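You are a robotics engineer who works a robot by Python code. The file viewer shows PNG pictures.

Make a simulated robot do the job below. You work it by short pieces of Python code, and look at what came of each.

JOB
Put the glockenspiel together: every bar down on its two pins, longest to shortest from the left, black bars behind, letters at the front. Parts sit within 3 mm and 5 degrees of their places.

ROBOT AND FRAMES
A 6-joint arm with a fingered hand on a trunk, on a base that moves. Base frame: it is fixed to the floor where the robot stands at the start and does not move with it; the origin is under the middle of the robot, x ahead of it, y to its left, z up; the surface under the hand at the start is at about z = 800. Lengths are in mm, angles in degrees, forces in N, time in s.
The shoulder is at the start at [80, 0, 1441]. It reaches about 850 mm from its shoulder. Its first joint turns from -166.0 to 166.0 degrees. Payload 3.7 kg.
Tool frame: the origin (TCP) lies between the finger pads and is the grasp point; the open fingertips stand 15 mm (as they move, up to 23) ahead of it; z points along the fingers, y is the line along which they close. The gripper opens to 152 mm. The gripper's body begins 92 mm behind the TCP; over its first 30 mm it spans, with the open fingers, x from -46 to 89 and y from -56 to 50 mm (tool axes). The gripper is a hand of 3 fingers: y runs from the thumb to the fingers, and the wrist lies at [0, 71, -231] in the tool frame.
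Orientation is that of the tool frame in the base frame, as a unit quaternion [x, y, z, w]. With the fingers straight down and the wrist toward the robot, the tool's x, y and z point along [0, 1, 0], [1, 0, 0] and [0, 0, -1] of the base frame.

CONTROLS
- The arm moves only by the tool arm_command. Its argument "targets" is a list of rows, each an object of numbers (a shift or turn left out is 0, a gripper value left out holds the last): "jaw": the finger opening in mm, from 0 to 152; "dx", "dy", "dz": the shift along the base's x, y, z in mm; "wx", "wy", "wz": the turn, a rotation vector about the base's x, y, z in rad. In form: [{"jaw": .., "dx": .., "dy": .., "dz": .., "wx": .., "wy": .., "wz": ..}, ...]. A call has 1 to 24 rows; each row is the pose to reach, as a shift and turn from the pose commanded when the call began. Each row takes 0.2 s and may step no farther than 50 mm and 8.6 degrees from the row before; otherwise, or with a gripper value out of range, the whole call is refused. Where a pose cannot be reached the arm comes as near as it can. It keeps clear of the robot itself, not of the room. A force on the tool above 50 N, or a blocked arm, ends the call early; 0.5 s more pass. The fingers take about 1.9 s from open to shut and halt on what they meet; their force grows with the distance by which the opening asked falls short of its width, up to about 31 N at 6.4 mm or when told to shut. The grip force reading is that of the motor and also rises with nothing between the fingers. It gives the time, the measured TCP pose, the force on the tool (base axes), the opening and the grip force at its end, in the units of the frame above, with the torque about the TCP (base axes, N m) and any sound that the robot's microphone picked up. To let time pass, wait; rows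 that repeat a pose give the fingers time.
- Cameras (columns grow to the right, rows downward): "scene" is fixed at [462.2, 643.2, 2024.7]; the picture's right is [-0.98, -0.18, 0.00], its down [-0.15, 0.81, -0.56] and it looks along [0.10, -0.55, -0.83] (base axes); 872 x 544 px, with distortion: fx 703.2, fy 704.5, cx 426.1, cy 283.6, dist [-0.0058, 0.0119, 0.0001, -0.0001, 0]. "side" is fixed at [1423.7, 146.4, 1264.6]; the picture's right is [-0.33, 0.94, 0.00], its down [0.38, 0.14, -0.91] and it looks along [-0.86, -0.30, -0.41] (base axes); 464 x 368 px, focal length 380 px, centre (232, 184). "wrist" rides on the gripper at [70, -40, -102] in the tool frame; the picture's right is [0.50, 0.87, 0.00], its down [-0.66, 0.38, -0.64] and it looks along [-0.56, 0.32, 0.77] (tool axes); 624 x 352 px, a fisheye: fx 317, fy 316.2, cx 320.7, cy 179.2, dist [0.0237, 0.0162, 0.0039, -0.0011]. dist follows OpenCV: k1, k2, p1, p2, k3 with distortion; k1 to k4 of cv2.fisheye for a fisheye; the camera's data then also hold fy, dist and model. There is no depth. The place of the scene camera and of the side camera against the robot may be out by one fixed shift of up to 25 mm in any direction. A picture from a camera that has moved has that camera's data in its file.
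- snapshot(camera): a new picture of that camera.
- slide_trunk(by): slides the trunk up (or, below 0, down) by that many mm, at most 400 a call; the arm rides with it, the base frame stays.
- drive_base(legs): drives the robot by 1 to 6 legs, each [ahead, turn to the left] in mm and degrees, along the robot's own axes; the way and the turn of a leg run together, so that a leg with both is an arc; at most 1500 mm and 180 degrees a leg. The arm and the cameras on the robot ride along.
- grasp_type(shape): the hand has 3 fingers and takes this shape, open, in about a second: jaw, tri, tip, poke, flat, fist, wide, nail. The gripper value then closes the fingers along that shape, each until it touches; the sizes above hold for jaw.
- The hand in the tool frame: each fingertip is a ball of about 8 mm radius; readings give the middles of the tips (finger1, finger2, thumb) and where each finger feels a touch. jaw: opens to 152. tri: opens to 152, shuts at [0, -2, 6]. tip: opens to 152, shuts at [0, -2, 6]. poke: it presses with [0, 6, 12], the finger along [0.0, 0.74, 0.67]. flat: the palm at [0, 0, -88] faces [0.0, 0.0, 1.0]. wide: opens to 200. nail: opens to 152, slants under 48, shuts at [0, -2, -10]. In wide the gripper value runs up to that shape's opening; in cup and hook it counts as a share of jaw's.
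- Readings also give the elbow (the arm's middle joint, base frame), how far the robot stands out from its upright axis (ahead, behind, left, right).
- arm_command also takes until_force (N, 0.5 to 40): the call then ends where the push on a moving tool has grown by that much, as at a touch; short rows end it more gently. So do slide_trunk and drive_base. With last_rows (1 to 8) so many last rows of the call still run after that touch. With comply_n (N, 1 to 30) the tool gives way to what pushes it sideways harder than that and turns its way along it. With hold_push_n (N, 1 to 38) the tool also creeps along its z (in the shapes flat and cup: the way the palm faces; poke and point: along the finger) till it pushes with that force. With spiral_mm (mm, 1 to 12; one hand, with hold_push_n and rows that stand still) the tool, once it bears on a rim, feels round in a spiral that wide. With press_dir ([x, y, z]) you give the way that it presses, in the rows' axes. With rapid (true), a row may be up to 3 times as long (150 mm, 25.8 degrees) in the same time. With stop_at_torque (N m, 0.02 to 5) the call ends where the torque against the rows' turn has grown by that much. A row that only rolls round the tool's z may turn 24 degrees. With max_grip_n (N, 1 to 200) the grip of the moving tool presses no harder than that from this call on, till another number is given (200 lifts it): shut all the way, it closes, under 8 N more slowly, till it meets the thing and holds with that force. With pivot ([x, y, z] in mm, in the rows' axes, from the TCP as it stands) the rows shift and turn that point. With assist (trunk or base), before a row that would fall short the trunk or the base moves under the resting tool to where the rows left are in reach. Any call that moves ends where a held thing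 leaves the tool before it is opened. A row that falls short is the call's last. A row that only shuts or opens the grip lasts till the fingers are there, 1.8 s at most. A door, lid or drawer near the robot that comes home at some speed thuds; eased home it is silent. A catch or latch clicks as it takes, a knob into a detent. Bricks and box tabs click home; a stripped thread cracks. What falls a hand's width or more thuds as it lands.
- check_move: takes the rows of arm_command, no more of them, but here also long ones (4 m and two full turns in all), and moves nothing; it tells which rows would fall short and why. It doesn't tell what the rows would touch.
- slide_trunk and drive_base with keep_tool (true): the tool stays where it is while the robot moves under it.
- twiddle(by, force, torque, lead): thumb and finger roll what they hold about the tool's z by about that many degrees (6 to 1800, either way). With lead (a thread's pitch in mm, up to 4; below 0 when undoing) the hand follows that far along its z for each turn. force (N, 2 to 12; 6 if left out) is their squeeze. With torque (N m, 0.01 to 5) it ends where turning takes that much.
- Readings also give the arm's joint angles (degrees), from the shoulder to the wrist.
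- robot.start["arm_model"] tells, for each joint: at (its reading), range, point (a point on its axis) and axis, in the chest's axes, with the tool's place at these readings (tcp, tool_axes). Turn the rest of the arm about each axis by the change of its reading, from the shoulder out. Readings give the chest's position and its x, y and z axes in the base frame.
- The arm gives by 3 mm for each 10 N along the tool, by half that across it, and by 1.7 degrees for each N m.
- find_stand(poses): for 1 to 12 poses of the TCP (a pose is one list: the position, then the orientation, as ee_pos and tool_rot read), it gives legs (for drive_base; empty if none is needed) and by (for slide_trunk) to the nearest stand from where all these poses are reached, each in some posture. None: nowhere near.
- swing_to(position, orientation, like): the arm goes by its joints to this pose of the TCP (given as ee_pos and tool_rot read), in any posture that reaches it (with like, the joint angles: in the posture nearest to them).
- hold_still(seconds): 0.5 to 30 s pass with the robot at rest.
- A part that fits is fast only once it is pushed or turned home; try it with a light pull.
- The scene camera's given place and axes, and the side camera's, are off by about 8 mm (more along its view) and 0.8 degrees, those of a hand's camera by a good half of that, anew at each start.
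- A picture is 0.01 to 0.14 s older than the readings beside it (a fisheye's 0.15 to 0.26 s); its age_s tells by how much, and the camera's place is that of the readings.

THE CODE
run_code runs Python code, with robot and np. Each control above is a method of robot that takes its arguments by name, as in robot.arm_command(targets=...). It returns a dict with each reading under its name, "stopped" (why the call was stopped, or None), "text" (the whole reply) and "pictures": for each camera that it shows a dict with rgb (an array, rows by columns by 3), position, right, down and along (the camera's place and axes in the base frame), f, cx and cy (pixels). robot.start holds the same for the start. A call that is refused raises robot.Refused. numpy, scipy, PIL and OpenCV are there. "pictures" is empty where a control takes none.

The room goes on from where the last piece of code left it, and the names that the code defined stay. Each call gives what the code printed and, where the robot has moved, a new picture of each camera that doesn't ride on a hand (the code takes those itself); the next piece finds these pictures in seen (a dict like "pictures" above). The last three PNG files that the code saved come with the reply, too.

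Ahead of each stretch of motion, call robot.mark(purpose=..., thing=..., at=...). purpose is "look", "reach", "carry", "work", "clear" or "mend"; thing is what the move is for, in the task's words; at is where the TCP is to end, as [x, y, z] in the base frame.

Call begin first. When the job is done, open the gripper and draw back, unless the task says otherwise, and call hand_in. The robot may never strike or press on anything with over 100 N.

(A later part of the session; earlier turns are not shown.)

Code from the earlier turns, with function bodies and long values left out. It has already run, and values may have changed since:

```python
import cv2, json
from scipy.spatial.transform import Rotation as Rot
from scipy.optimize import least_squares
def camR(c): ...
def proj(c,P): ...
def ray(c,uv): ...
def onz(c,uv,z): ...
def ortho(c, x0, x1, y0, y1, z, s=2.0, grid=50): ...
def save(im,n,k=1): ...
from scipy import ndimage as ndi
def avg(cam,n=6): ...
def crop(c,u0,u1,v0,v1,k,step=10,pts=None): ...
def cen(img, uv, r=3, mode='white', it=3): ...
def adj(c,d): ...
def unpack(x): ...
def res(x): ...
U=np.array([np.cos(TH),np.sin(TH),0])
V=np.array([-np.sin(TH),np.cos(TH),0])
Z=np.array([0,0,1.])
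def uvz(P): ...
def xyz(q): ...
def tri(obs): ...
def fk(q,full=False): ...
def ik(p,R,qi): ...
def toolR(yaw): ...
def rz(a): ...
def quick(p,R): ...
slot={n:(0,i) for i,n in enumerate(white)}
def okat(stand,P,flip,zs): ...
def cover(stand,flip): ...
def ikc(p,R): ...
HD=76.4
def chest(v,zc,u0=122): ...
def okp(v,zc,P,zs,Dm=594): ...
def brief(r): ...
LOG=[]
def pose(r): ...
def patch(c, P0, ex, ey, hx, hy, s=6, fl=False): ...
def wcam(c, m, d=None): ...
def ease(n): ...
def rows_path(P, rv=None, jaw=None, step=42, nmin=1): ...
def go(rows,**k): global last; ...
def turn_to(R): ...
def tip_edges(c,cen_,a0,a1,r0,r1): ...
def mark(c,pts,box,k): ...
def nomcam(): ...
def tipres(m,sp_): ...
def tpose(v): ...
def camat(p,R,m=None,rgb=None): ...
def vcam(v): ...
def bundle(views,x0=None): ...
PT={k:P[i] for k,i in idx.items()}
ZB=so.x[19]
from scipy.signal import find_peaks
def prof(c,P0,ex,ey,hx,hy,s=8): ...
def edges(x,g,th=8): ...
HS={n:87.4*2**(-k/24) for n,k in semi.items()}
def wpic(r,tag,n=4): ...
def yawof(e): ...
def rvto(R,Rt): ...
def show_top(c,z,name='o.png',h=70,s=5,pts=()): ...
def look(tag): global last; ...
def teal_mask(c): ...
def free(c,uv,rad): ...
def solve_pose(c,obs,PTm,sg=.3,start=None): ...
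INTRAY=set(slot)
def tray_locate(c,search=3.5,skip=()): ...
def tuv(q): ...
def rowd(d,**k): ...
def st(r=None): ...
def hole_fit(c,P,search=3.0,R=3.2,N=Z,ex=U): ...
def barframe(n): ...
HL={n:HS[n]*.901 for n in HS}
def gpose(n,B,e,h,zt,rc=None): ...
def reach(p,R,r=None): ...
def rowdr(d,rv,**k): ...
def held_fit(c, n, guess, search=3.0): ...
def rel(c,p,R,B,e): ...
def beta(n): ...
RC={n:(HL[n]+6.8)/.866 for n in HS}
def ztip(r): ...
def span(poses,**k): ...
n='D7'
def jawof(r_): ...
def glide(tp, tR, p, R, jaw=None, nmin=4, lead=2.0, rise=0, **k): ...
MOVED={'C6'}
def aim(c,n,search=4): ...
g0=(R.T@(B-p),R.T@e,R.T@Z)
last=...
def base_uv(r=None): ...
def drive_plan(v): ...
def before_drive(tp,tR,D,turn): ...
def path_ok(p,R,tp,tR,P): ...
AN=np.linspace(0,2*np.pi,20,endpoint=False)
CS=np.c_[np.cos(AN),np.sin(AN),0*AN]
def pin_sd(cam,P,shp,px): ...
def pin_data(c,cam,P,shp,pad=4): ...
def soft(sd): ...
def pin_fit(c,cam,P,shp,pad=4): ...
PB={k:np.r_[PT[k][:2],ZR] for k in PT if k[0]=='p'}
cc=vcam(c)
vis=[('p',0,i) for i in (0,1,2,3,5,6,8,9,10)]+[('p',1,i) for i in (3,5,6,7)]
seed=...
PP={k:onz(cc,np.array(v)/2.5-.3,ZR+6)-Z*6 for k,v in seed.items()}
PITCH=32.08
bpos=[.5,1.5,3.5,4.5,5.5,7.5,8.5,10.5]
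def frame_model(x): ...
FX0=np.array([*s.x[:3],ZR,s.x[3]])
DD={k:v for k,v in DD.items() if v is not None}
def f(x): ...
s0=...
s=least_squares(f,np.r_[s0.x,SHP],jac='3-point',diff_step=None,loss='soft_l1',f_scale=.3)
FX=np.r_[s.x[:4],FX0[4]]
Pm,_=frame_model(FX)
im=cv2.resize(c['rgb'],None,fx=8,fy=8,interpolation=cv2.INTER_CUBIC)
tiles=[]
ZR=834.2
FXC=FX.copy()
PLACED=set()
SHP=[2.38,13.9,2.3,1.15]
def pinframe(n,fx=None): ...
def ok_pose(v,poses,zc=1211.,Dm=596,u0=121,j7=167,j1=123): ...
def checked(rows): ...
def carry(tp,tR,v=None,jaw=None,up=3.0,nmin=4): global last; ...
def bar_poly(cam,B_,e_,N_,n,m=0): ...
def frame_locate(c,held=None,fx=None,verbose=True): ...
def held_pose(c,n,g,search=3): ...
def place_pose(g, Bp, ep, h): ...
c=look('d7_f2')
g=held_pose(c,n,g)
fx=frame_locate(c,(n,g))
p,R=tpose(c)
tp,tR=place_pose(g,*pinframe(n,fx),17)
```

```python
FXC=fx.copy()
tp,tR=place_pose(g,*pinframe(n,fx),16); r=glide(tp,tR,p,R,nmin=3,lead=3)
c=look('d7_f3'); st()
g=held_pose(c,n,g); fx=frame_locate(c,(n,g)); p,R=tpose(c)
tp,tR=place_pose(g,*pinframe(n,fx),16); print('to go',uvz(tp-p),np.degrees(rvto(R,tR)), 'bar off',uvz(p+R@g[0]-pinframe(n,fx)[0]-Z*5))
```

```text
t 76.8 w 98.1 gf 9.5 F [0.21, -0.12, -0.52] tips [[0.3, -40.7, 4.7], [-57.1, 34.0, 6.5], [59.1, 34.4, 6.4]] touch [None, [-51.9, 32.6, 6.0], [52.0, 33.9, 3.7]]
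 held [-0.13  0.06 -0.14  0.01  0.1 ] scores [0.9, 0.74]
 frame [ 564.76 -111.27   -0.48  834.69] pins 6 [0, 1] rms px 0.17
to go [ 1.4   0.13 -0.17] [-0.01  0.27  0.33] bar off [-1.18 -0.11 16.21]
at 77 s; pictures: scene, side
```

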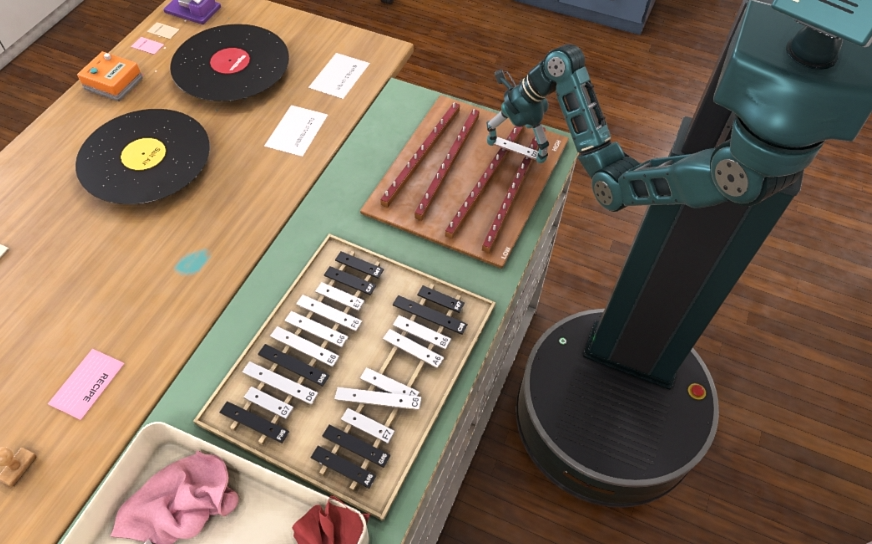

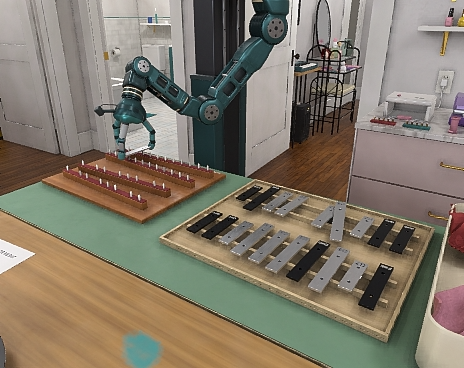

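```python
def seat(g,n,fx,p,R,h=0.2,force=3.5):
    tp,tR=place_pose(g,*pinframe(n,fx),h); d=tp-p; rv=rvto(R,tR); H=-d[2]; k=int(np.ceil(H/3.6))
    rows=[rowdr(d*[1,1,0]+Z*d[2]*min(1/k,1.5/H),rv)]+[rowdr(d*[1,1,a],rv) for a in np.arange(2,k+1)/k]
    return go(rows,until_force=force)
r=seat(g,n,fx,p,R); st()
c=look('d7_s'); st(); save(c['rgb'],'w.png',1.5)
fx=frame_locate(c,(n,g)); p,R=tpose(c); print('bar off',uvz(p+R@g[0]-pinframe(n,fx)[0]-Z*5))
```

```text
t 78.1 w 98.0 gf 10.4 F [-0.7, -0.2, -1.1] tips [[0.3, -40.7, 4.7], [-57.1, 34.0, 6.5], [59.1, 34.4, 6.4]] touch [None, [-53.3, 33.4, 5.9], [53.1, 34.2, 3.8]]
t 78.6 w 98.0 gf 10.0 F [-0.48, -0.04, 0.16] tips [[0.3, -40.7, 4.7], [-57.1, 34.0, 6.5], [59.1, 34.4, 6.4]] touch [None, [-52.6, 33.6, 6.3], [52.7, 33.8, 3.6]]
 frame [ 563.6  -111.89   -0.34  834.61] pins 9 [0, 1] rms px 0.19
bar off [0.24 0.22 0.83]
at 79 s; pictures: scene, side, w.png
```

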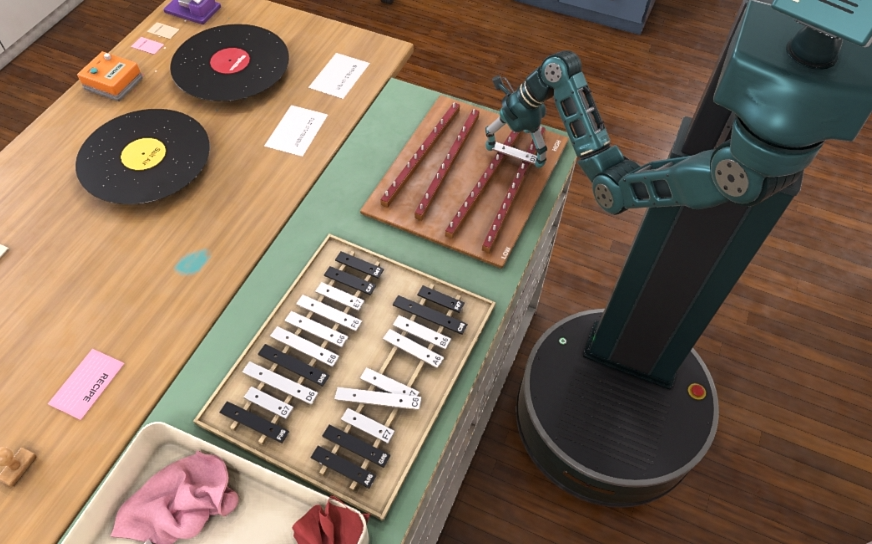

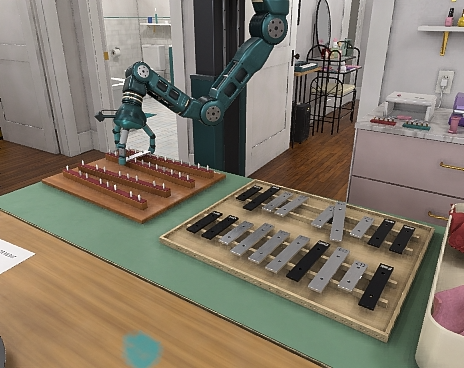

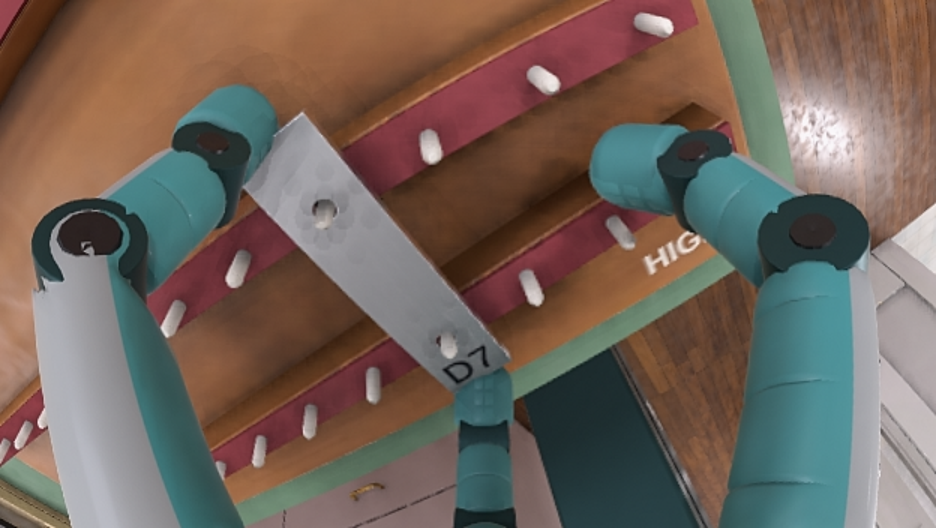

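```python
def carry(tp,tR,v=None,jaw=None,pre=0,first=()):
    # pre: straight rise first; then one flowing way; then the base, if v is given
    global last
    p,R=pose(last)
    if v is not None:
        leg,D,turn=drive_plan(v); tp,tR=before_drive(tp,tR,D,turn)
    d=tp-p-Z*pre; t=np.linspace(0,1,41)[:,None]
    P=(d*[1,1,0]*t**(3 if np.hypot(*d[:2])>120 else 2)+d*[0,0,1]*(1-(1-t)**3)) if d[2]>5 else d*t
    ok=path_ok(p+Z*pre,R,tp,tR,P)
    assert ok[0]<603 and ok[1]>-114.5 and ok[2]>0 and ok[3]<171,ok
    rv=rvto(R,tR); rows=rows_path(P,rv,jaw=jaw,nmin=max(3,int(np.degrees(np.linalg.norm(rv))/6)+1))
    for r_ in rows: r_['dz']+=pre
    rows=list(first)+([rowd(Z*pre*.35),rowd(Z*pre)] if pre else [])+rows
    r=go(checked(rows)); assert not r['stopped']
    miss=np.linalg.norm(pose(r)[0]-tp); assert miss<6,miss
    if v is not None:
        last=robot.drive_base(legs=[leg]); print(' drive',leg,last['stopped'],np.round(base_uv(),1)); assert not last['stopped']
def choose(poses,pad=10,**k):
    v0=base_uv()[1]; zc=last['chest position'][2]; u0=base_uv()[0]+.028*v0
    if ok_pose(v0,poses,zc=zc,u0=u0,**k): return None
    a=[v for v in range(-600,600,5) if all(ok_pose(v+s,poses,zc=zc,u0=u0,**k) for s in(-pad,pad))]
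    assert a,'no stand'
    return min(a,key=lambda v:abs(v-v0))
HOLD=None
def release_rows():
    global HOLD
    if HOLD is None: return []
    m=HOLD; HOLD=None; PLACED.add(m); return [dict(jaw=float(OPEN[m]))]
OPEN={m:jawof(RC[m]+4.5) for m in RC}
def to_bar(n,hov=866):
    global last
    B,e,nl=barframe(n); zt=ztip(RC[n]); ps=[gpose(n,B,e,h,zt) for h in (hov,ZB-2.9)]
    v=choose(ps); first=release_rows()
    if first:
        robot.mark(purpose='clear',thing='bar '+m_last,at=(pose(last)[0]+Z*14).tolist()); r=go(first); print(' released',r['gripper_width'],r.get('touch'))
    robot.mark(purpose='reach',thing='bar '+n,at=ps[1][0].tolist())
    carry(*ps[0],v=v,jaw=OPEN[n],pre=14 if first else 0)
    return look(n+'_h')
def grip(n,c,depth=2.9):
    global HOLD,G,m_last
    p,R,fs=aim(c,n); assert min(f[2] for f in fs)>.5 and abs(np.linalg.norm(fs[0][0]-fs[1][0])-HS[n])<1.3
    for j in (0,1): PT[('h',n,j)]=fs[j][0]
    B,e,nl=barframe(n); tp,tR=gpose(n,B,e,ZB-depth,ztip(RC[n]))
    r=glide(tp,tR,p,R,nmin=5,lead=3); assert not r['stopped'] and abs(r['ft_force'][2])<3,r['ft_force']
    r=go([dict(jaw=jawof(RC[n]-float(np.interp(RC[n],[68,85],[14,19]))))],max_grip_n=10)
    for i in range(4):
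        if r['grip_force']>8 and sum(isinstance(t,list) for t in r.get('touch',[]))>=2: break
        r=go([dict(),dict()])
    st(); T=np.array(r['fingertips']); span_=np.linalg.norm(T[1]-T[2])-2*HL[n]; assert 8<span_<17,span_
    mid=(T[1]+T[2])/2; p2=tp+Z*.5; Bt=tR.T@(B-p2); N_=tR.T@Z; e_=tR.T@e
    G=(mid+N_*((Bt-mid)@N_),e_,N_); HOLD=n; m_last=n; INTRAY.discard(n)
def to_pins(n,hov=25):
    Bp,ep=pinframe(n); ps=[place_pose(G,Bp,ep,h) for h in (hov,0)]; v=choose(ps)
    robot.mark(purpose='carry',thing='bar '+n,at=ps[1][0].tolist())
    carry(*ps[0],v=v,pre=13)
    return look(n+'_f')
def put(n,c):
    global G,FXC
    G=held_pose(c,n,G,4); fx=frame_locate(c,(n,G)); p,R=tpose(c); assert len(c['pins'])>=3
    off=uvz(p+R@G[0]-pinframe(n,fx)[0]-Z*5); print(' off',off); assert np.abs(off[:2]).max()<11; FXC=fx.copy()
    tp,tR=place_pose(G,*pinframe(n,fx),16.5); r=glide(tp,tR,p,R,nmin=3,lead=3)
    c=look(n+'_f2'); G=held_pose(c,n,G,2); fx=frame_locate(c,(n,G)); p,R=tpose(c)
    off=uvz(p+R@G[0]-pinframe(n,fx)[0]-Z*5); print(' off',off); assert np.abs(off[:2]).max()<3 and len(c['pins'])>=3
    r=seat(G,n,fx,p,R,h=-.3)
    c=look(n+'_s'); st(); fx=frame_locate(c,(n,G)); p,R=tpose(c); off=uvz(p+R@G[0]-pinframe(n,fx)[0]-Z*5); print(' seated',off)
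    save(c['rgb'],'w.png',1.2); return off
HOLD='D7'; m_last='D7'; INTRAY.discard('D7'); FXC=fx.copy()
n='B6'; c=to_bar(n); st(); save(c['rgb'],'w.png',1.2); aim(c,n)
```

```text
released 131.6 None
 drive [146.6, 0.0] None [121.9 -85.9  76. ]
t 85.9 w 141.1 gf 0.1 F [-0.01, 0.32, 0.04] tips [[0.1, -78.1, 6.4], [-68.9, 39.2, 5.9], [68.4, 39.5, 7.2]] touch []
 locate [2.6 1.9 1.8 0.  0.  0.4] err [0.4 0.1 0.4 0.6 0.5] | holes [([-0.1, 0.8], 0.92), ([-0.2, 0.5], 0.82)] spacing 0.1
at 86 s; pictures: scene, side, w.png
```

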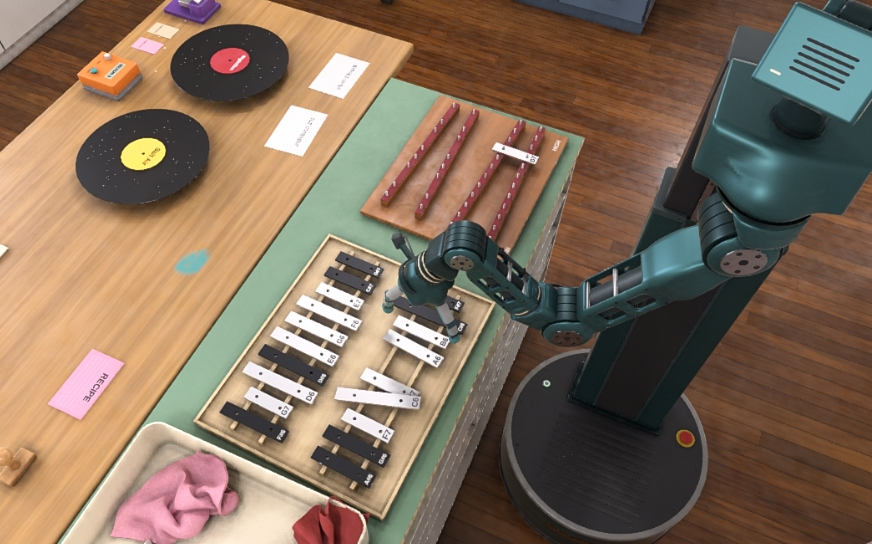

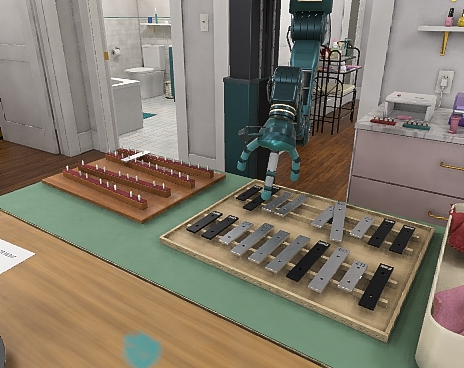

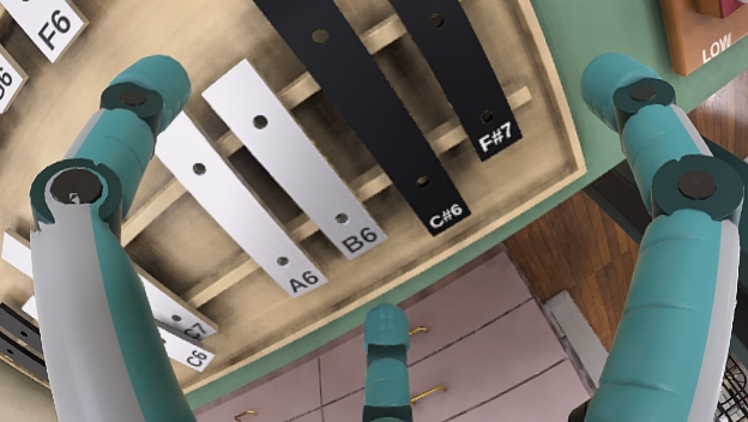

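```python
def tray_locate(c,search=5,skip=(),also=()):
    p,R=tpose(c); p0=p.copy(); R0=R.copy(); dz=-.4
    for it,se in enumerate((search,2.0)):
        cc=camat(p,R,rgb=c['rgb']); obs={}
        for n in (INTRAY-set(skip))|set(also):
            for j in (0,1):
                k=('h',n,j); dist=np.linalg.norm(PT[k]-cc['position'])
                if dist>240 or not free(c,proj(cc,PT[k]),4.5*317/dist): continue
                f=hole_fit(cc,PT[k],se)
                if f and f[2]>.6: obs[k]=f[1]
        c0=camat(p0,R0); hc=c0['position'][2]-ZB; zs=[(-.4,.7)]
        for n in slot:
            if ('h',n,0) in obs and ('h',n,1) in obs:
                a,b=[onz(c0,obs[('h',n,j)],ZB) for j in (0,1)]; s=np.linalg.norm(a-b); dist=np.linalg.norm(b-c0['position'])
                z=hc*(HS[n]*.9965/s-1)
                if abs(z)<4: zs.append((z,(.22 if '#' not in n else .3)*(dist/180)**2/s*hc))
        w=np.array([1/a[1]**2 for a in zs]); dz=float(w@np.array([a[0] for a in zs])/w.sum())
        Pm=np.array([PT[k] for k in obs]); uv=np.array(list(obs.values()))
        def mk(x): return p0+[x[0],x[1],dz],rz(np.radians(x[2]))@R0
        if len(obs): 
            s=least_squares(lambda x:np.r_[((proj(camat(*mk(x)),Pm)-uv)/.6).ravel(),x[:2]/10,x[2]/1.],np.zeros(3),loss='cauchy'); x=s.x; err=np.abs(proj(camat(*mk(x)),Pm)-uv).max(1)
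        else: x=np.zeros(3); err=np.zeros(0)
        p,R=mk(x)
    c['obs']=obs; c['zs']=np.round(zs,1).tolist(); return p,R,np.r_[x[:2],dz,x[2]],err
def aim(c,n,search=4):
    p,R,x,err=tray_locate(c,skip=MOVED); cc=camat(p,R,rgb=c['rgb']); fs=[hole_fit(cc,PT[('h',n,j)],search) for j in (0,1)]
    print(' locate',x.round(1),'z',c['zs'],'n',len(err),'| holes',[f and (uvz(f[0]-PT[('h',n,j)])[:2].round(1).tolist(),round(f[2],2)) for j,f in enumerate(fs)])
    return p,R,fs
grip(n,c); c=to_pins(n); put(n,c)
```

```text
locate [2.2 2.  0.6 0.3] z [[-0.4, 0.7], [0.9, 0.6], [0.8, 0.6], [1.2, 1.0]] n 7 | holes [([-0.2, 0.2], 0.93), ([0.2, -0.1], 0.81)]
t 88.1 w 125.0 gf 9.7 F [-0.43, -0.12, 0.1] tips [[-0.2, -59.3, 6.9], [-62.0, 35.2, 6.9], [64.8, 38.1, 7.4]] touch [None, [-56.1, 35.2, 4.7], [59.7, 37.4, 2.4]]
 drive [-104.1, 1.2] None [ 126.1 -189.8   77.1]
 held [-3.11 -0.52  0.72 -0.42 -0.52] scores [0.91, 0.33]
Traceback (most recent call last):
  File "code59", line 30, in <module>
    grip(n,c); c=to_pins(n); put(n,c)
                             ~~~^^^^^
  File "code58", line 60, in put
    G=held_pose(c,n,G,4); fx=frame_locate(c,(n,G)); p,R=tpose(c); assert len(c['pins'])>=3
  File "code55", line 74, in held_pose
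    print(' held',s.x.round(2),'scores',[round(f[2],2) for f in fs]); assert min(f[2] for f in fs)>.45
                                                                             ^^^^^^^^^^^^^^^^^^^^^^^^^
AssertionError
at 94 s; pictures: scene, side
```

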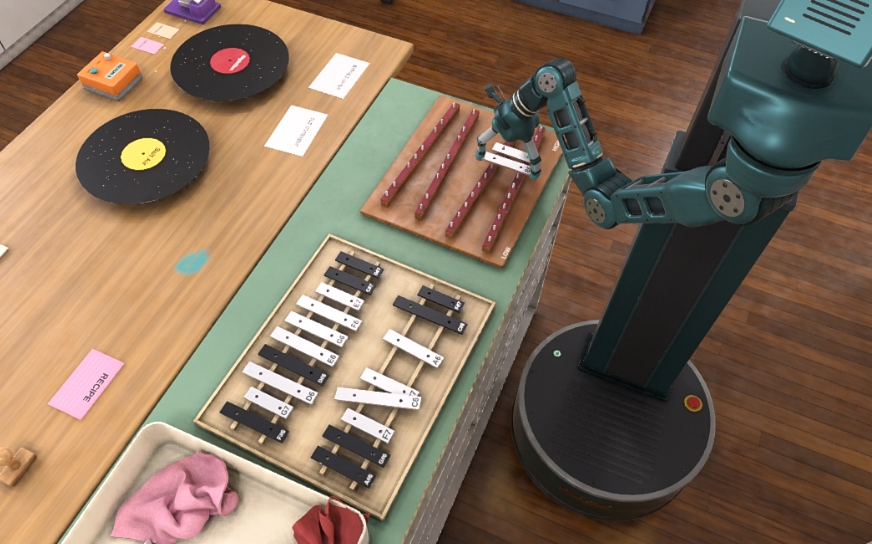

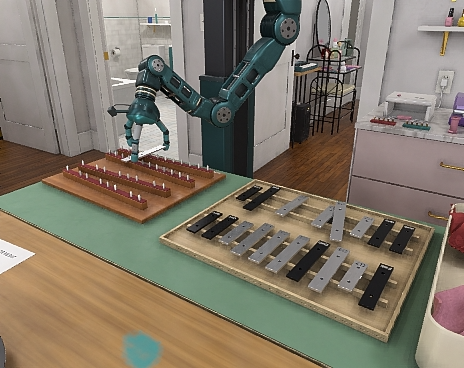

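```python
st(); cam=camat(np.zeros(3),np.eye(3),rgb=c['rgb']); fs=held_fit(c,n,G,4)
save(crop(c,130,400,50,300,4,20,[f[1] for f in fs]),'w.png'); print([tuv(f[0]) for f in fs],tuv(G[0]))
```

```text
t 93.5 w 107.4 gf 9.6 F [0.27, 0.48, -0.68] tips [[0.6, -47.2, 7.3], [-62.9, 35.6, 6.0], [63.0, 36.7, 6.4]] touch [None, [-57.0, 35.9, 1.3], [57.3, 37.2, 1.7]]
[array([30.04, 35.45,  3.86]), array([-34.84,  36.3 ,   3.7 ])] [ 1.41 36.    3.75]
at 94 s; pictures: w.png
```

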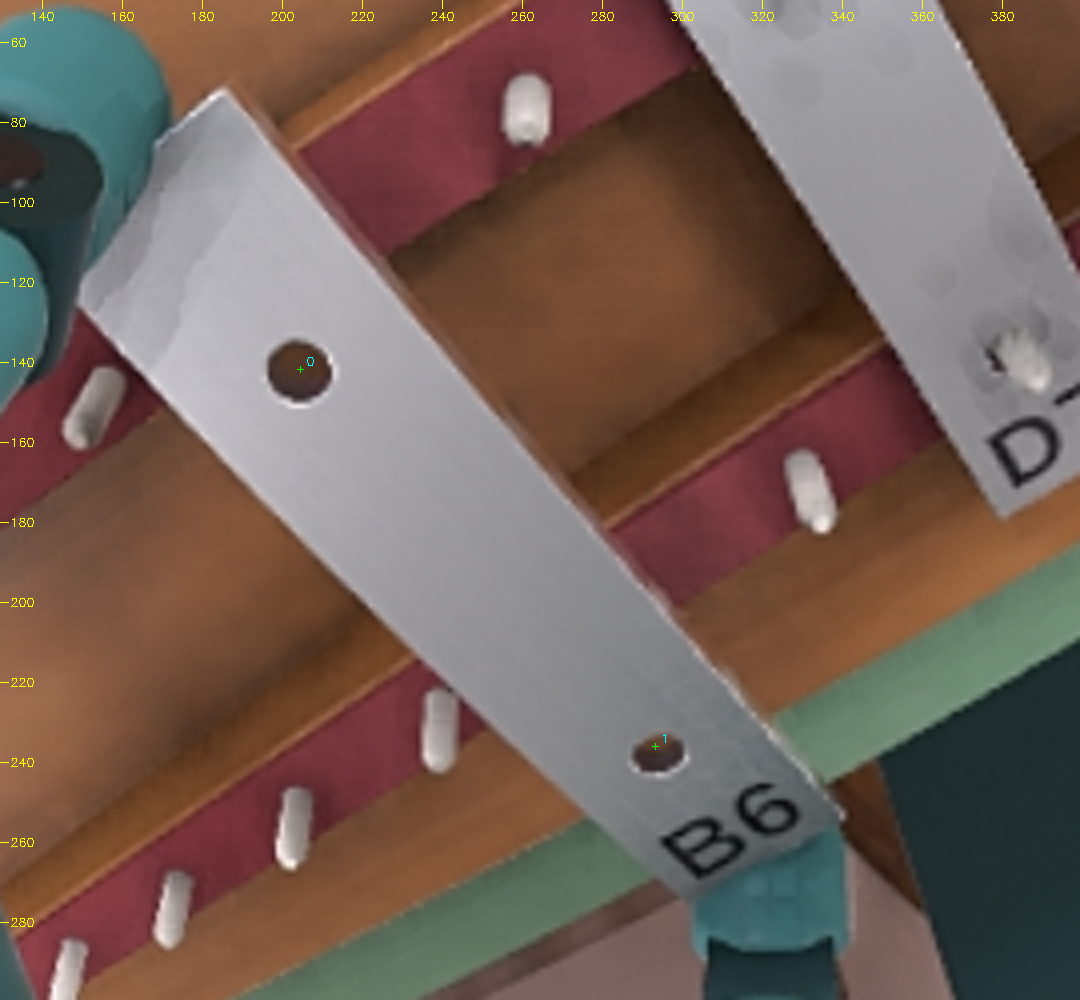

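```python
def edge_obs(c,n,B_,e_,N_,rng=1.6):
    # the far (left) top edge and the ends are true outlines; the near (right) top edge borders the side face
    cam=camat(np.zeros(3),np.eye(3)); l=np.cross(N_,e_); im=cv2.GaussianBlur(c['rgb'].astype(np.float32),(0,0),.6); out=[]
    s=np.arange(-rng-1,rng+1.01,.1)
    for side in (1,-1):
        for a in np.linspace(-.9,.9,19):
            P_=B_+e_*a*HL[n]+l*side*(12.5+s[:,None]); q=proj(cam,P_)
            if not(free(c,q[0],4) and free(c,q[-1],4)): continue
            v=np.stack([ndi.map_coordinates(im[...,k],q[:,::-1].T,order=1) for k in range(3)],1)
            g_=np.linalg.norm(ndi.gaussian_filter1d(v,2,axis=0,order=1),axis=1)*10; g_[:10]=0; g_[-10:]=0
            pk=find_peaks(g_,height=max(18,.35*g_.max()))[0]
            if len(pk): out.append((side,q[pk[0]]))
    return out
def held_pose(c,n,g,search=3,sz=1.5,show=None):
    cam=camat(np.zeros(3),np.eye(3)); B0,e0,N0=g; l0=np.cross(N0,e0); F0=np.c_[e0,l0,N0]; x=np.zeros(6)
    def mk(x):
        F=F0@Rot.from_rotvec(np.radians(x[3:])).as_matrix(); return B0+F0@x[:3],F[:,0],F[:,2]
    for it in range(3):
        fs=held_fit(c,n,mk(x),search if it==0 else 1.5); ed=edge_obs(c,n,*mk(x)) if it else []
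        rays=ray(cam,np.array([q for s_,q in ed])) if ed else None; sd_=np.array([s_ for s_,q in ed])
        def res(x):
            B_,e_,N_=mk(x); r=[(proj(cam,B_+e_*sg*HS[n]*.9965/2)-f[1])/(.3 if sg>0 else .4) for sg,f in zip((1,-1),fs)]
            r.append([x[2]/sz,x[3]/4,x[4]/1.0])
            if ed:
                t=((B_-cam['position'])@N_)/(rays@N_); Q=cam['position']+rays*t[:,None]
                r.append((((Q-B_)@np.cross(N_,e_))*sd_-12.5)/.35)
            return np.concatenate(r)
        s=least_squares(res,x,loss='soft_l1'); x=s.x
    print(' held d',x[:3].round(1),'rpy',x[3:].round(1),'scores',[round(f[2],2) for f in fs],'edges',len(ed),'res',s.fun[:4].round(1),round(float(np.median(np.abs(s.fun[7:]))),2))
    assert min(f[2] for f in fs)>.45
    if show: save(crop(c,100,420,30,320,3,40,[f[1] for f in fs]+[q for s_,q in ed]),show)
    return mk(x)
G1=held_pose(c,n,G,7,3,show='w.png'); print(tuv(G1[0]))
cD=[v for v in LOG if v['tag']=='d7_f3'][0]; print(tuv(g[0]),tuv(held_pose(cD,'D7',g,3,3)[0]))
```

```text
held d [-2.  -1.7  4.3] rpy [ 1.6  0.8 -0.8] scores [0.91, 0.76] edges 37 res [-0.2  0.3 -0.4  0.2] 0.24
[-0.57 33.53 -0.16]
 held d [ 0.6 -0.4  1.2] rpy [ 1.9 -0.7 -0.6] scores [0.91, 0.75] edges 37 res [ 0.4 -0.3 -0.7  0.8] 0.19
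[-0.97 31.17  4.47] [-0.37 30.52  3.33]
at 94 s; pictures: w.png
```

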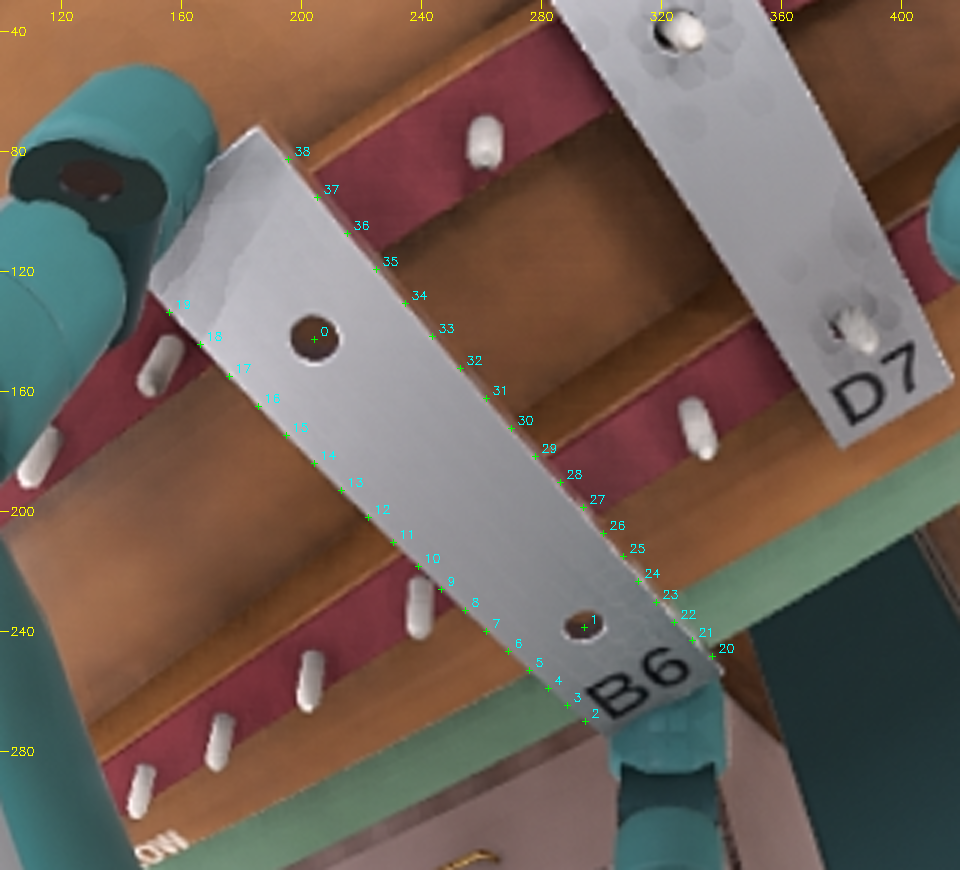

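```python
PITCH=32.0
def frame_model(x):
    R_=rz(np.radians(x[2])); e_,n_=R_@U,R_@V; O=xyz([x[0],x[1],x[3]]); out={}
    for nm,(r_,i) in slot.items():
        C=O-n_*PITCH*(i if r_==0 else bpos[i])+e_*(0 if r_==0 else x[4])
        out[(r_,i)]=C-e_*HS[nm]*.9965/2; out[(r_+1,i)]=C+e_*HS[nm]*.9965/2
    return out,e_
FXC[4]=165.3; ZR=834.5
def put(n,c,hend=-.6):
    global G,FXC
    G0=G; G=held_pose(c,n,G0,7,3); fx=frame_locate(c,(n,G)); p,R=tpose(c); assert len(c['pins'])>=3
    off=uvz(p+R@G[0]-pinframe(n,fx)[0]-Z*5); print(' off',off); assert np.abs(off[:2]).max()<11; FXC=fx.copy()
    N_=G0[2]-G[1]*(G0[2]@G[1]); N_=N_/np.linalg.norm(N_); roll=np.degrees(np.arccos(np.clip(N_@G[2],-1,1)))
    if roll<4: G=(G[0],G[1],N_)
    tp,tR=place_pose(G,*pinframe(n,fx),16.5); r=glide(tp,tR,p,R,nmin=3,lead=3)
    c=look(n+'_f2'); G2=held_pose(c,n,G,2); G=(G2[0],G2[1],G[2]-G2[1]*(G[2]@G2[1])); fx=frame_locate(c,(n,G)); p,R=tpose(c)
    off=uvz(p+R@G[0]-pinframe(n,fx)[0]-Z*5); print(' off',off); assert np.abs(off[:2]).max()<3 and len(c['pins'])>=3
    r=seat(G,n,fx,p,R,h=hend)
    c=look(n+'_s'); st(); fx=frame_locate(c,(n,G)); p,R=tpose(c); off=uvz(p+R@G[0]-pinframe(n,fx)[0]-Z*5); print(' seated',off)
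    save(c['rgb'],'w.png',1.2); return off
put(n,c)
```

```text
held d [-2.  -1.7  4.3] rpy [ 1.6  0.8 -0.8] scores [0.91, 0.76] edges 37 res [-0.2  0.3 -0.4  0.2] 0.24
 frame [ 564.92 -112.79   -0.47  835.23] pins 6 [0, 1] rms px 0.07
 off [-2.5  -3.16 27.11]
 held d [ 0.2 -0.   0.6] rpy [ 0.7 -0.4 -0.2] scores [0.93, 0.72] edges 36 res [ 0.4 -0.3 -1.5  1. ] 0.25
 frame [ 565.54 -112.38   -0.49  834.07] pins 8 [0, 1] rms px 0.19
 off [ 0.19  0.88 17.74]
t 97.4 w 106.3 gf 9.3 F [2.1, -0.66, 1.42] tips [[0.6, -47.2, 7.3], [-59.3, 34.5, 5.9], [63.0, 36.7, 6.4]] touch [None, [-56.5, 35.5, -3.1], [58.3, 36.6, -0.1]]
 frame [ 564.03 -112.26   -0.41  835.04] pins 7 [0, 1] rms px 0.15
 seated [-0.26 -0.47  0.21]
at 97 s; pictures: scene, side, w.png
```

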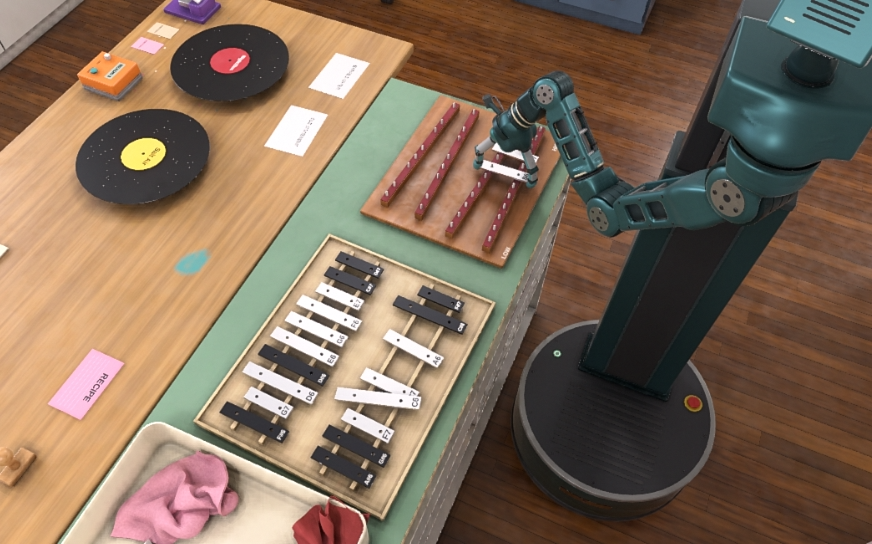

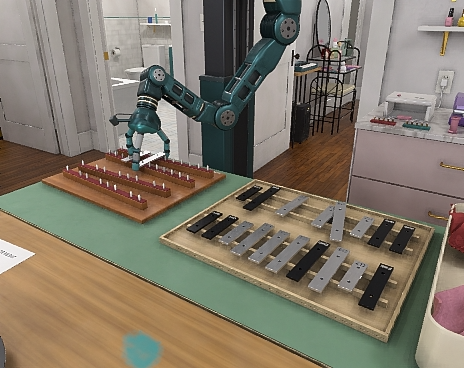

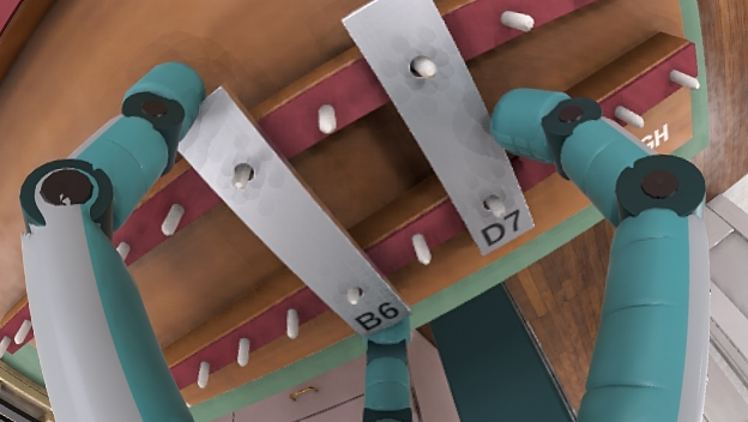

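```python
def grip(n,c,depth=1.8,F=10):
    global HOLD,G,m_last
    for stage in (0,1):
        p,R,fs=aim(c,n,4 if stage==0 else 2.5); assert min(f[2] for f in fs)>.5 and abs(np.linalg.norm(fs[0][0]-fs[1][0])-HS[n])<1.4
        for j in (0,1): PT[('h',n,j)]=fs[j][0]
        B,e,nl=barframe(n); tp,tR=gpose(n,B,e,ZB-depth,ztip(RC[n]))
        if stage==0:
            r=glide(tp+Z*7,tR,p,R,nmin=4,lead=3); assert not r['stopped']; c=look(n+'_h2')
    d=tp-p; rv=rvto(R,tR); print(' last bit',uvz(d)); assert np.abs(d[:2]).max()<3 and -11<d[2]<-3
    r=go([rowdr(d*[1,1,.6],rv),rowdr(d,rv),rowdr(d,rv),rowdr(d,rv,jaw=jawof(RC[n]-float(np.interp(RC[n],[68,85],[14,19]))))],max_grip_n=F)
    for i in range(4):
        if r['grip_force']>.8*F and sum(isinstance(t,list) for t in r.get('touch',[]))>=2: break
        r=go([dict(),dict()])
    st(); T=np.array(r['fingertips']); span_=np.linalg.norm(T[1]-T[2])-2*HL[n]; assert 8<span_<17,span_
    mid=(T[1]+T[2])/2; Bt=tR.T@(B-tp); N_=tR.T@Z; e_=tR.T@e
    G=(mid+N_*((Bt-mid)@N_),e_,N_); HOLD=n; m_last=n; INTRAY.discard(n)
n='A6'; c=to_bar(n); grip(n,c); c=to_pins(n); st(); put(n,c)
```

```text
released 140.7 None
 drive [144.9, -1.1] None [118.1 -40.7  76.4]
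 locate [ 2.6  2.8 -0.4 -0.1] z [[-0.4, 0.7]] n 4 | holes [([0.7, -4.4], 0.32), ([1.1, -1.2], 0.81)]
Traceback (most recent call last):
  File "code63", line 18, in <module>
    n='A6'; c=to_bar(n); grip(n,c); c=to_pins(n); st(); put(n,c)
                         ~~~~^^^^^
  File "code63", line 5, in grip
    p,R,fs=aim(c,n,4 if stage==0 else 2.5); assert min(f[2] for f in fs)>.5 and abs(np.linalg.norm(fs[0][0]-fs[1][0])-HS[n])<1.4
                                                   ^^^^^^^^^^^^^^^^^^^^^^^^^^^^^^^^^^^^^^^^^^^^^^^^^^^^^^^^^^^^^^^^^^^^^^^^^^^^^
AssertionError
at 104 s; pictures: scene, side
```

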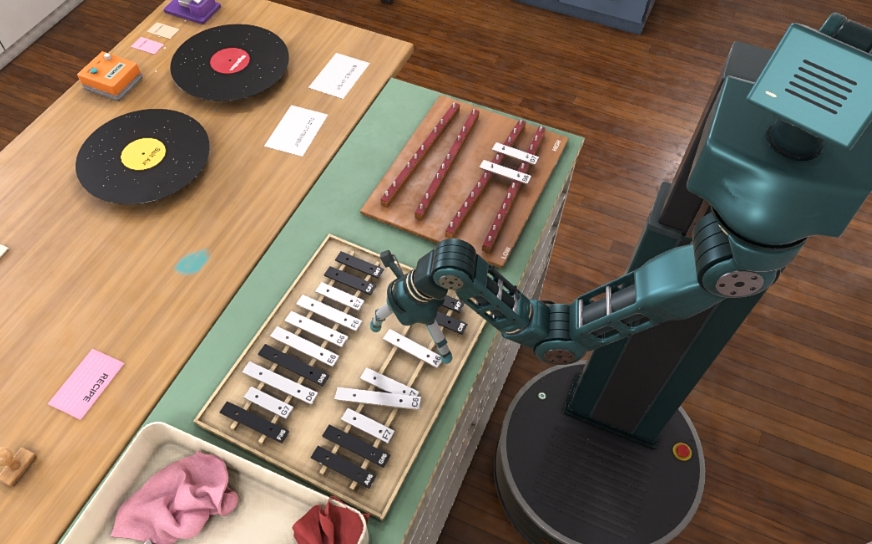

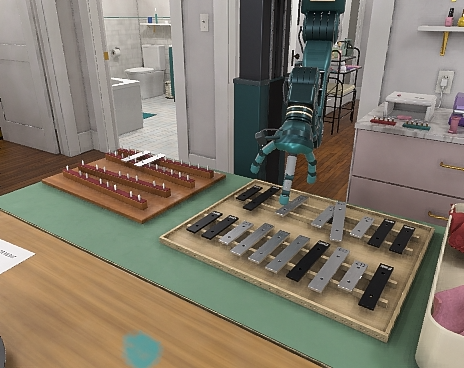

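```python
save(c['rgb'],'w.png',1.2); cc=vcam(c)
for m in ('A6','C#6','F#7','C7'):
  for j in (0,1):
    f=hole_fit(cc,PT[('h',m,j)],11); print(m,j,f and (uvz(f[0]-PT[('h',m,j)])[:2],round(f[2],2)))
```

```text
A6 0 (array([-1.4 , -9.13]), 0.94)
A6 1 (array([-0.97, -4.43]), 0.81)
C#6 0 None
C#6 1 (array([-1.3 , -2.94]), 0.76)
F#7 0 None
F#7 1 (array([-2.54, -3.33]), 0.78)
C7 0 (array([-2.16, -3.  ]), 0.56)
C7 1 (array([-2.33, -2.79]), 0.81)
at 104 s; pictures: w.png
```

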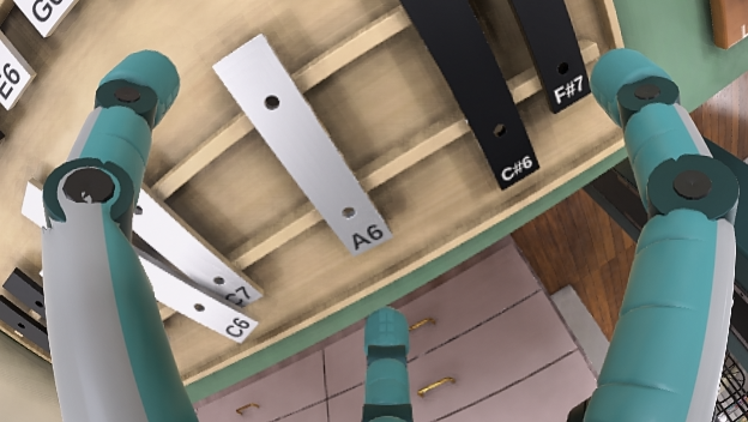

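```python
def aim(c,n,search=4):
    p,R,x,err=tray_locate(c,skip=MOVED); cc=camat(p,R,rgb=c['rgb']); fs=[hole_fit(cc,PT[('h',n,j)],search) for j in (0,1)]
    if min(f[2] for f in fs)<.55: fs=[hole_fit(cc,PT[('h',n,j)],10) for j in (0,1)]
    print(' locate',x.round(1),'z',[a[0] for a in c['zs']],'n',len(err),'| holes',[f and (uvz(f[0]-PT[('h',n,j)])[:2].round(1).tolist(),round(f[2],2)) for j,f in enumerate(fs)])
    return p,R,fs
p,R,fs=aim(c,n)
for j in (0,1): PT[('h',n,j)]=fs[j][0]
B,e,nl=barframe(n); print(reach(*gpose(n,B,e,ZB-2,6)))
```

```text
locate [ 2.6  2.8 -0.4 -0.1] z [-0.4] n 4 | holes [([0.5, -6.0], 0.94), ([1.1, -1.2], 0.81)]
(array([ 73.  ,  25.03, 106.39,  -4.02, -96.05, 168.61]), np.float64(422.0176090406358))
at 104 s; pictures: none, as the robot has not moved
```

```python
grip(n,c); c=to_pins(n); st(); put(n,c)
```

```text
locate [2.8 2.5 0.1 0. ] z [-0.4, 0.4] n 5 | holes [([0.1, 0.0], 0.94), ([-0.1, -0.1], 0.81)]
 locate [ 2.1  0.6 -0.  -0.1] z [-0.4, 0.0] n 4 | holes [([-0.0, -0.0], 0.96), ([-0.1, 0.1], 0.81)]
 last bit [ 0.11  1.15 -6.08]
t 107.4 w 133.2 gf 10.1 F [-0.05, -0.08, -0.15] tips [[0.2, -64.9, 8.1], [-66.2, 37.0, 5.9], [68.3, 39.4, 5.8]] touch [None, [-58.5, 37.2, 5.9], [61.6, 39.5, 4.6]]
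 drive [-119.2, 1.2] None [ 124.1 -160.9   77.4]
t 113.1 w 116.5 gf 10.9 F [-0.17, -0.25, -0.14] tips [[0.2, -50.5, 7.6], [-66.0, 38.0, 6.2], [67.4, 38.7, 5.9]] touch [None, [-60.6, 38.6, 5.0], [61.3, 39.3, 5.2]]
 held d [-0.9 -1.5  0.5] rpy [ 1.  -0.4 -0.5] scores [0.93, 0.71] edges 36 res [-0.3  0.3 -1.1  0.9] 0.28
 frame [ 565.09 -111.32   -0.45  834.74] pins 6 [0, 1] rms px 0.15
 off [-1.84 -0.75 23.02]
 held d [-0.1 -0.1 -0. ] rpy [ 1.6  0.3 -0. ] scores [0.93, 0.73] edges 36 res [-0.1  0.1 -0.6  0.7] 0.25
 frame [ 563.97 -112.66   -0.35  834.86] pins 7 [0, 1] rms px 0.12
 off [-0.44  0.47 16.59]
t 116.7 w 116.8 gf 10.1 F [-0.51, 0.12, 2.59] tips [[0.2, -50.5, 7.6], [-66.0, 38.2, 5.1], [67.9, 39.2, 6.6]] touch [None, [-59.7, 37.9, 4.2], [61.3, 38.5, 3.1]]
 frame [ 563.39 -112.28   -0.38  835.4 ] pins 6 [0, 1] rms px 0.15
 seated [ 0.51 -0.2   0.1 ]
at 117 s; pictures: scene, side, w.png
```

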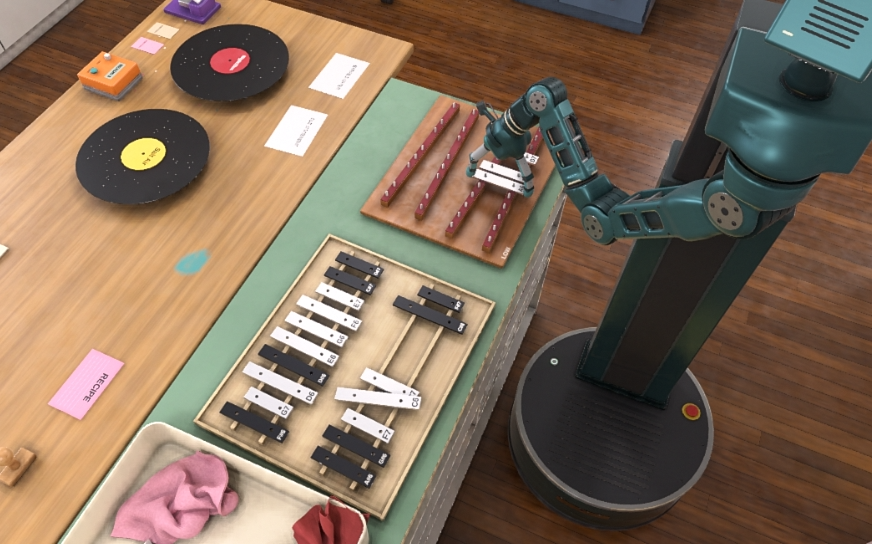

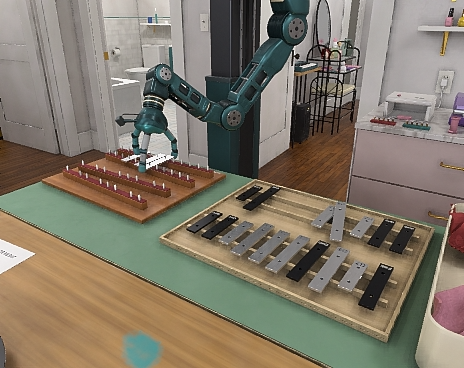

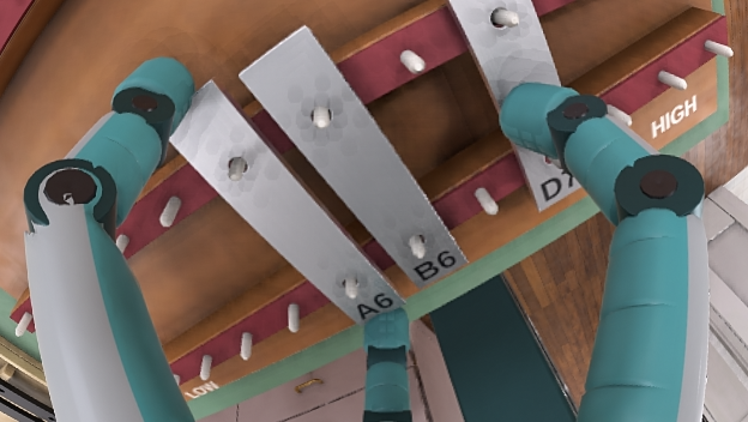

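```python
n='F#7'; c=to_bar(n); grip(n,c); c=to_pins(n); st(); put(n,c)
```

```text
released 149.3 None
 locate [2.  0.9 0.1 0.3] z [-0.4, 1.1] n 3 | holes [([-0.8, 0.7], 0.77), ([-0.2, -0.3], 0.64)]
 locate [ 2.2  0.7 -0.2  0.4] z [-0.4, -0.1] n 3 | holes [([0.0, -0.0], 0.85), ([-0.2, 0.1], 0.77)]
 last bit [-0.22  0.44 -7.13]
t 125.2 w 96.8 gf 10.2 F [-0.09, -0.15, 0.22] tips [[0.4, -47.6, 6.1], [-51.0, 29.4, 6.3], [54.2, 31.4, 5.6]] touch [None, [-46.1, 30.2, 6.2], [49.1, 31.9, 4.9]]
 drive [-179.1, -0.9] None [ 130.7 -335.3   76.9]
t 131.1 w 90.7 gf 10.2 F [0.02, 0.07, 0.12] tips [[0.3, -36.3, 3.5], [-51.9, 30.2, 6.4], [53.8, 30.4, 6.6]] touch [None, [-46.0, 30.3, 6.3], [46.9, 29.7, 4.2]]
 held d [-1.9 -1.8  0.8] rpy [ 4.8 -0.9 -0.6] scores [0.89, 0.76] edges 37 res [ 1.2 -4.5  2.5 -0.3] 0.27
 frame [ 562.6  -110.9    -0.39  834.78] pins 2 [2] rms px 0.06
Traceback (most recent call last):
  File "code67", line 2, in <module>
    n='F#7'; c=to_bar(n); grip(n,c); c=to_pins(n); st(); put(n,c)
                                                         ~~~^^^^^
  File "code62", line 12, in put
    G0=G; G=held_pose(c,n,G0,7,3); fx=frame_locate(c,(n,G)); p,R=tpose(c); assert len(c['pins'])>=3
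                                                                                  ^^^^^^^^^^^^^^^^^
AssertionError
at 131 s; pictures: scene, side
```

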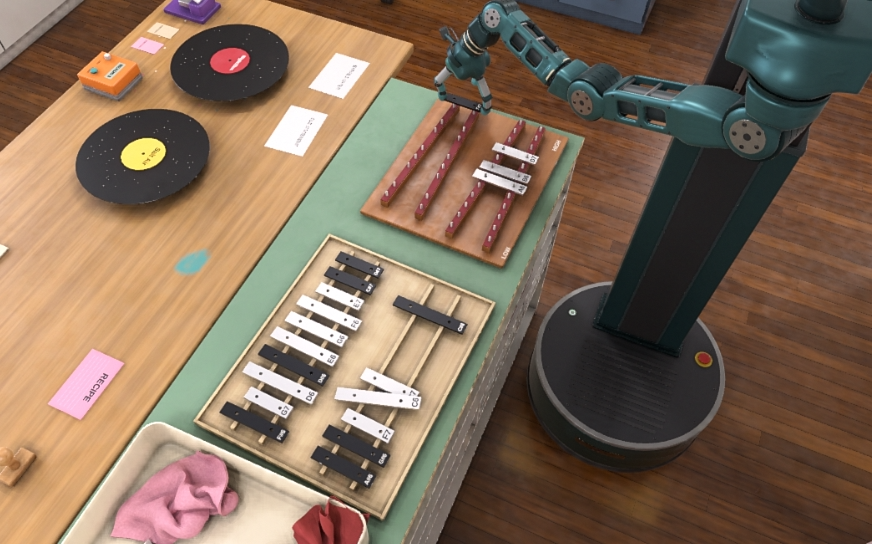

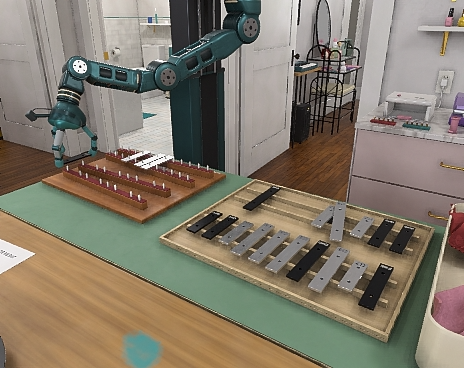

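```python
cc=vcam(c); Pm,_=frame_model(c['fx']); ks=[k for k in Pm if 0<proj(cc,Pm[k])[0]<624 and 0<proj(cc,Pm[k])[1]<352]
fs=held_fit(c,n,G,1.5); ed=edge_obs(c,n,*G)
im=cv2.resize(c['rgb'],None,fx=2.5,fy=2.5,interpolation=cv2.INTER_CUBIC)
for q in [proj(cc,Pm[k]+Z*7) for k in ks]+[f[1] for f in fs]+[q for s_,q in ed]: cv2.circle(im,tuple(((q+.5)*2.5).astype(int).tolist()),2,(0,255,0),-1)
save(im,'w.png'); print({k:round(np.linalg.norm(Pm[k]-cc['position'])) for k in ks}); print(reach(*pose(last)))
```

```text
{(1, 4): 347, (1, 5): 326, (1, 6): 306, (0, 7): 334, (1, 7): 289, (0, 8): 319, (1, 8): 274, (0, 9): 307, (1, 9): 263, (0, 10): 299, (1, 10): 255, (0, 11): 293, (1, 11): 250, (2, 0): 403, (2, 1): 374, (2, 2): 318, (3, 2): 303, (2, 3): 291, (3, 3): 275, (2, 4): 265, (3, 4): 249, (2, 5): 219, (3, 5): 201, (2, 6): 200, (3, 6): 181, (2, 7): 174, (3, 7): 153}
(array([112.81,  60.49,  44.87,  21.1 , -76.79, 126.37]), np.float64(584.7086477294654))
at 131 s; pictures: w.png
```

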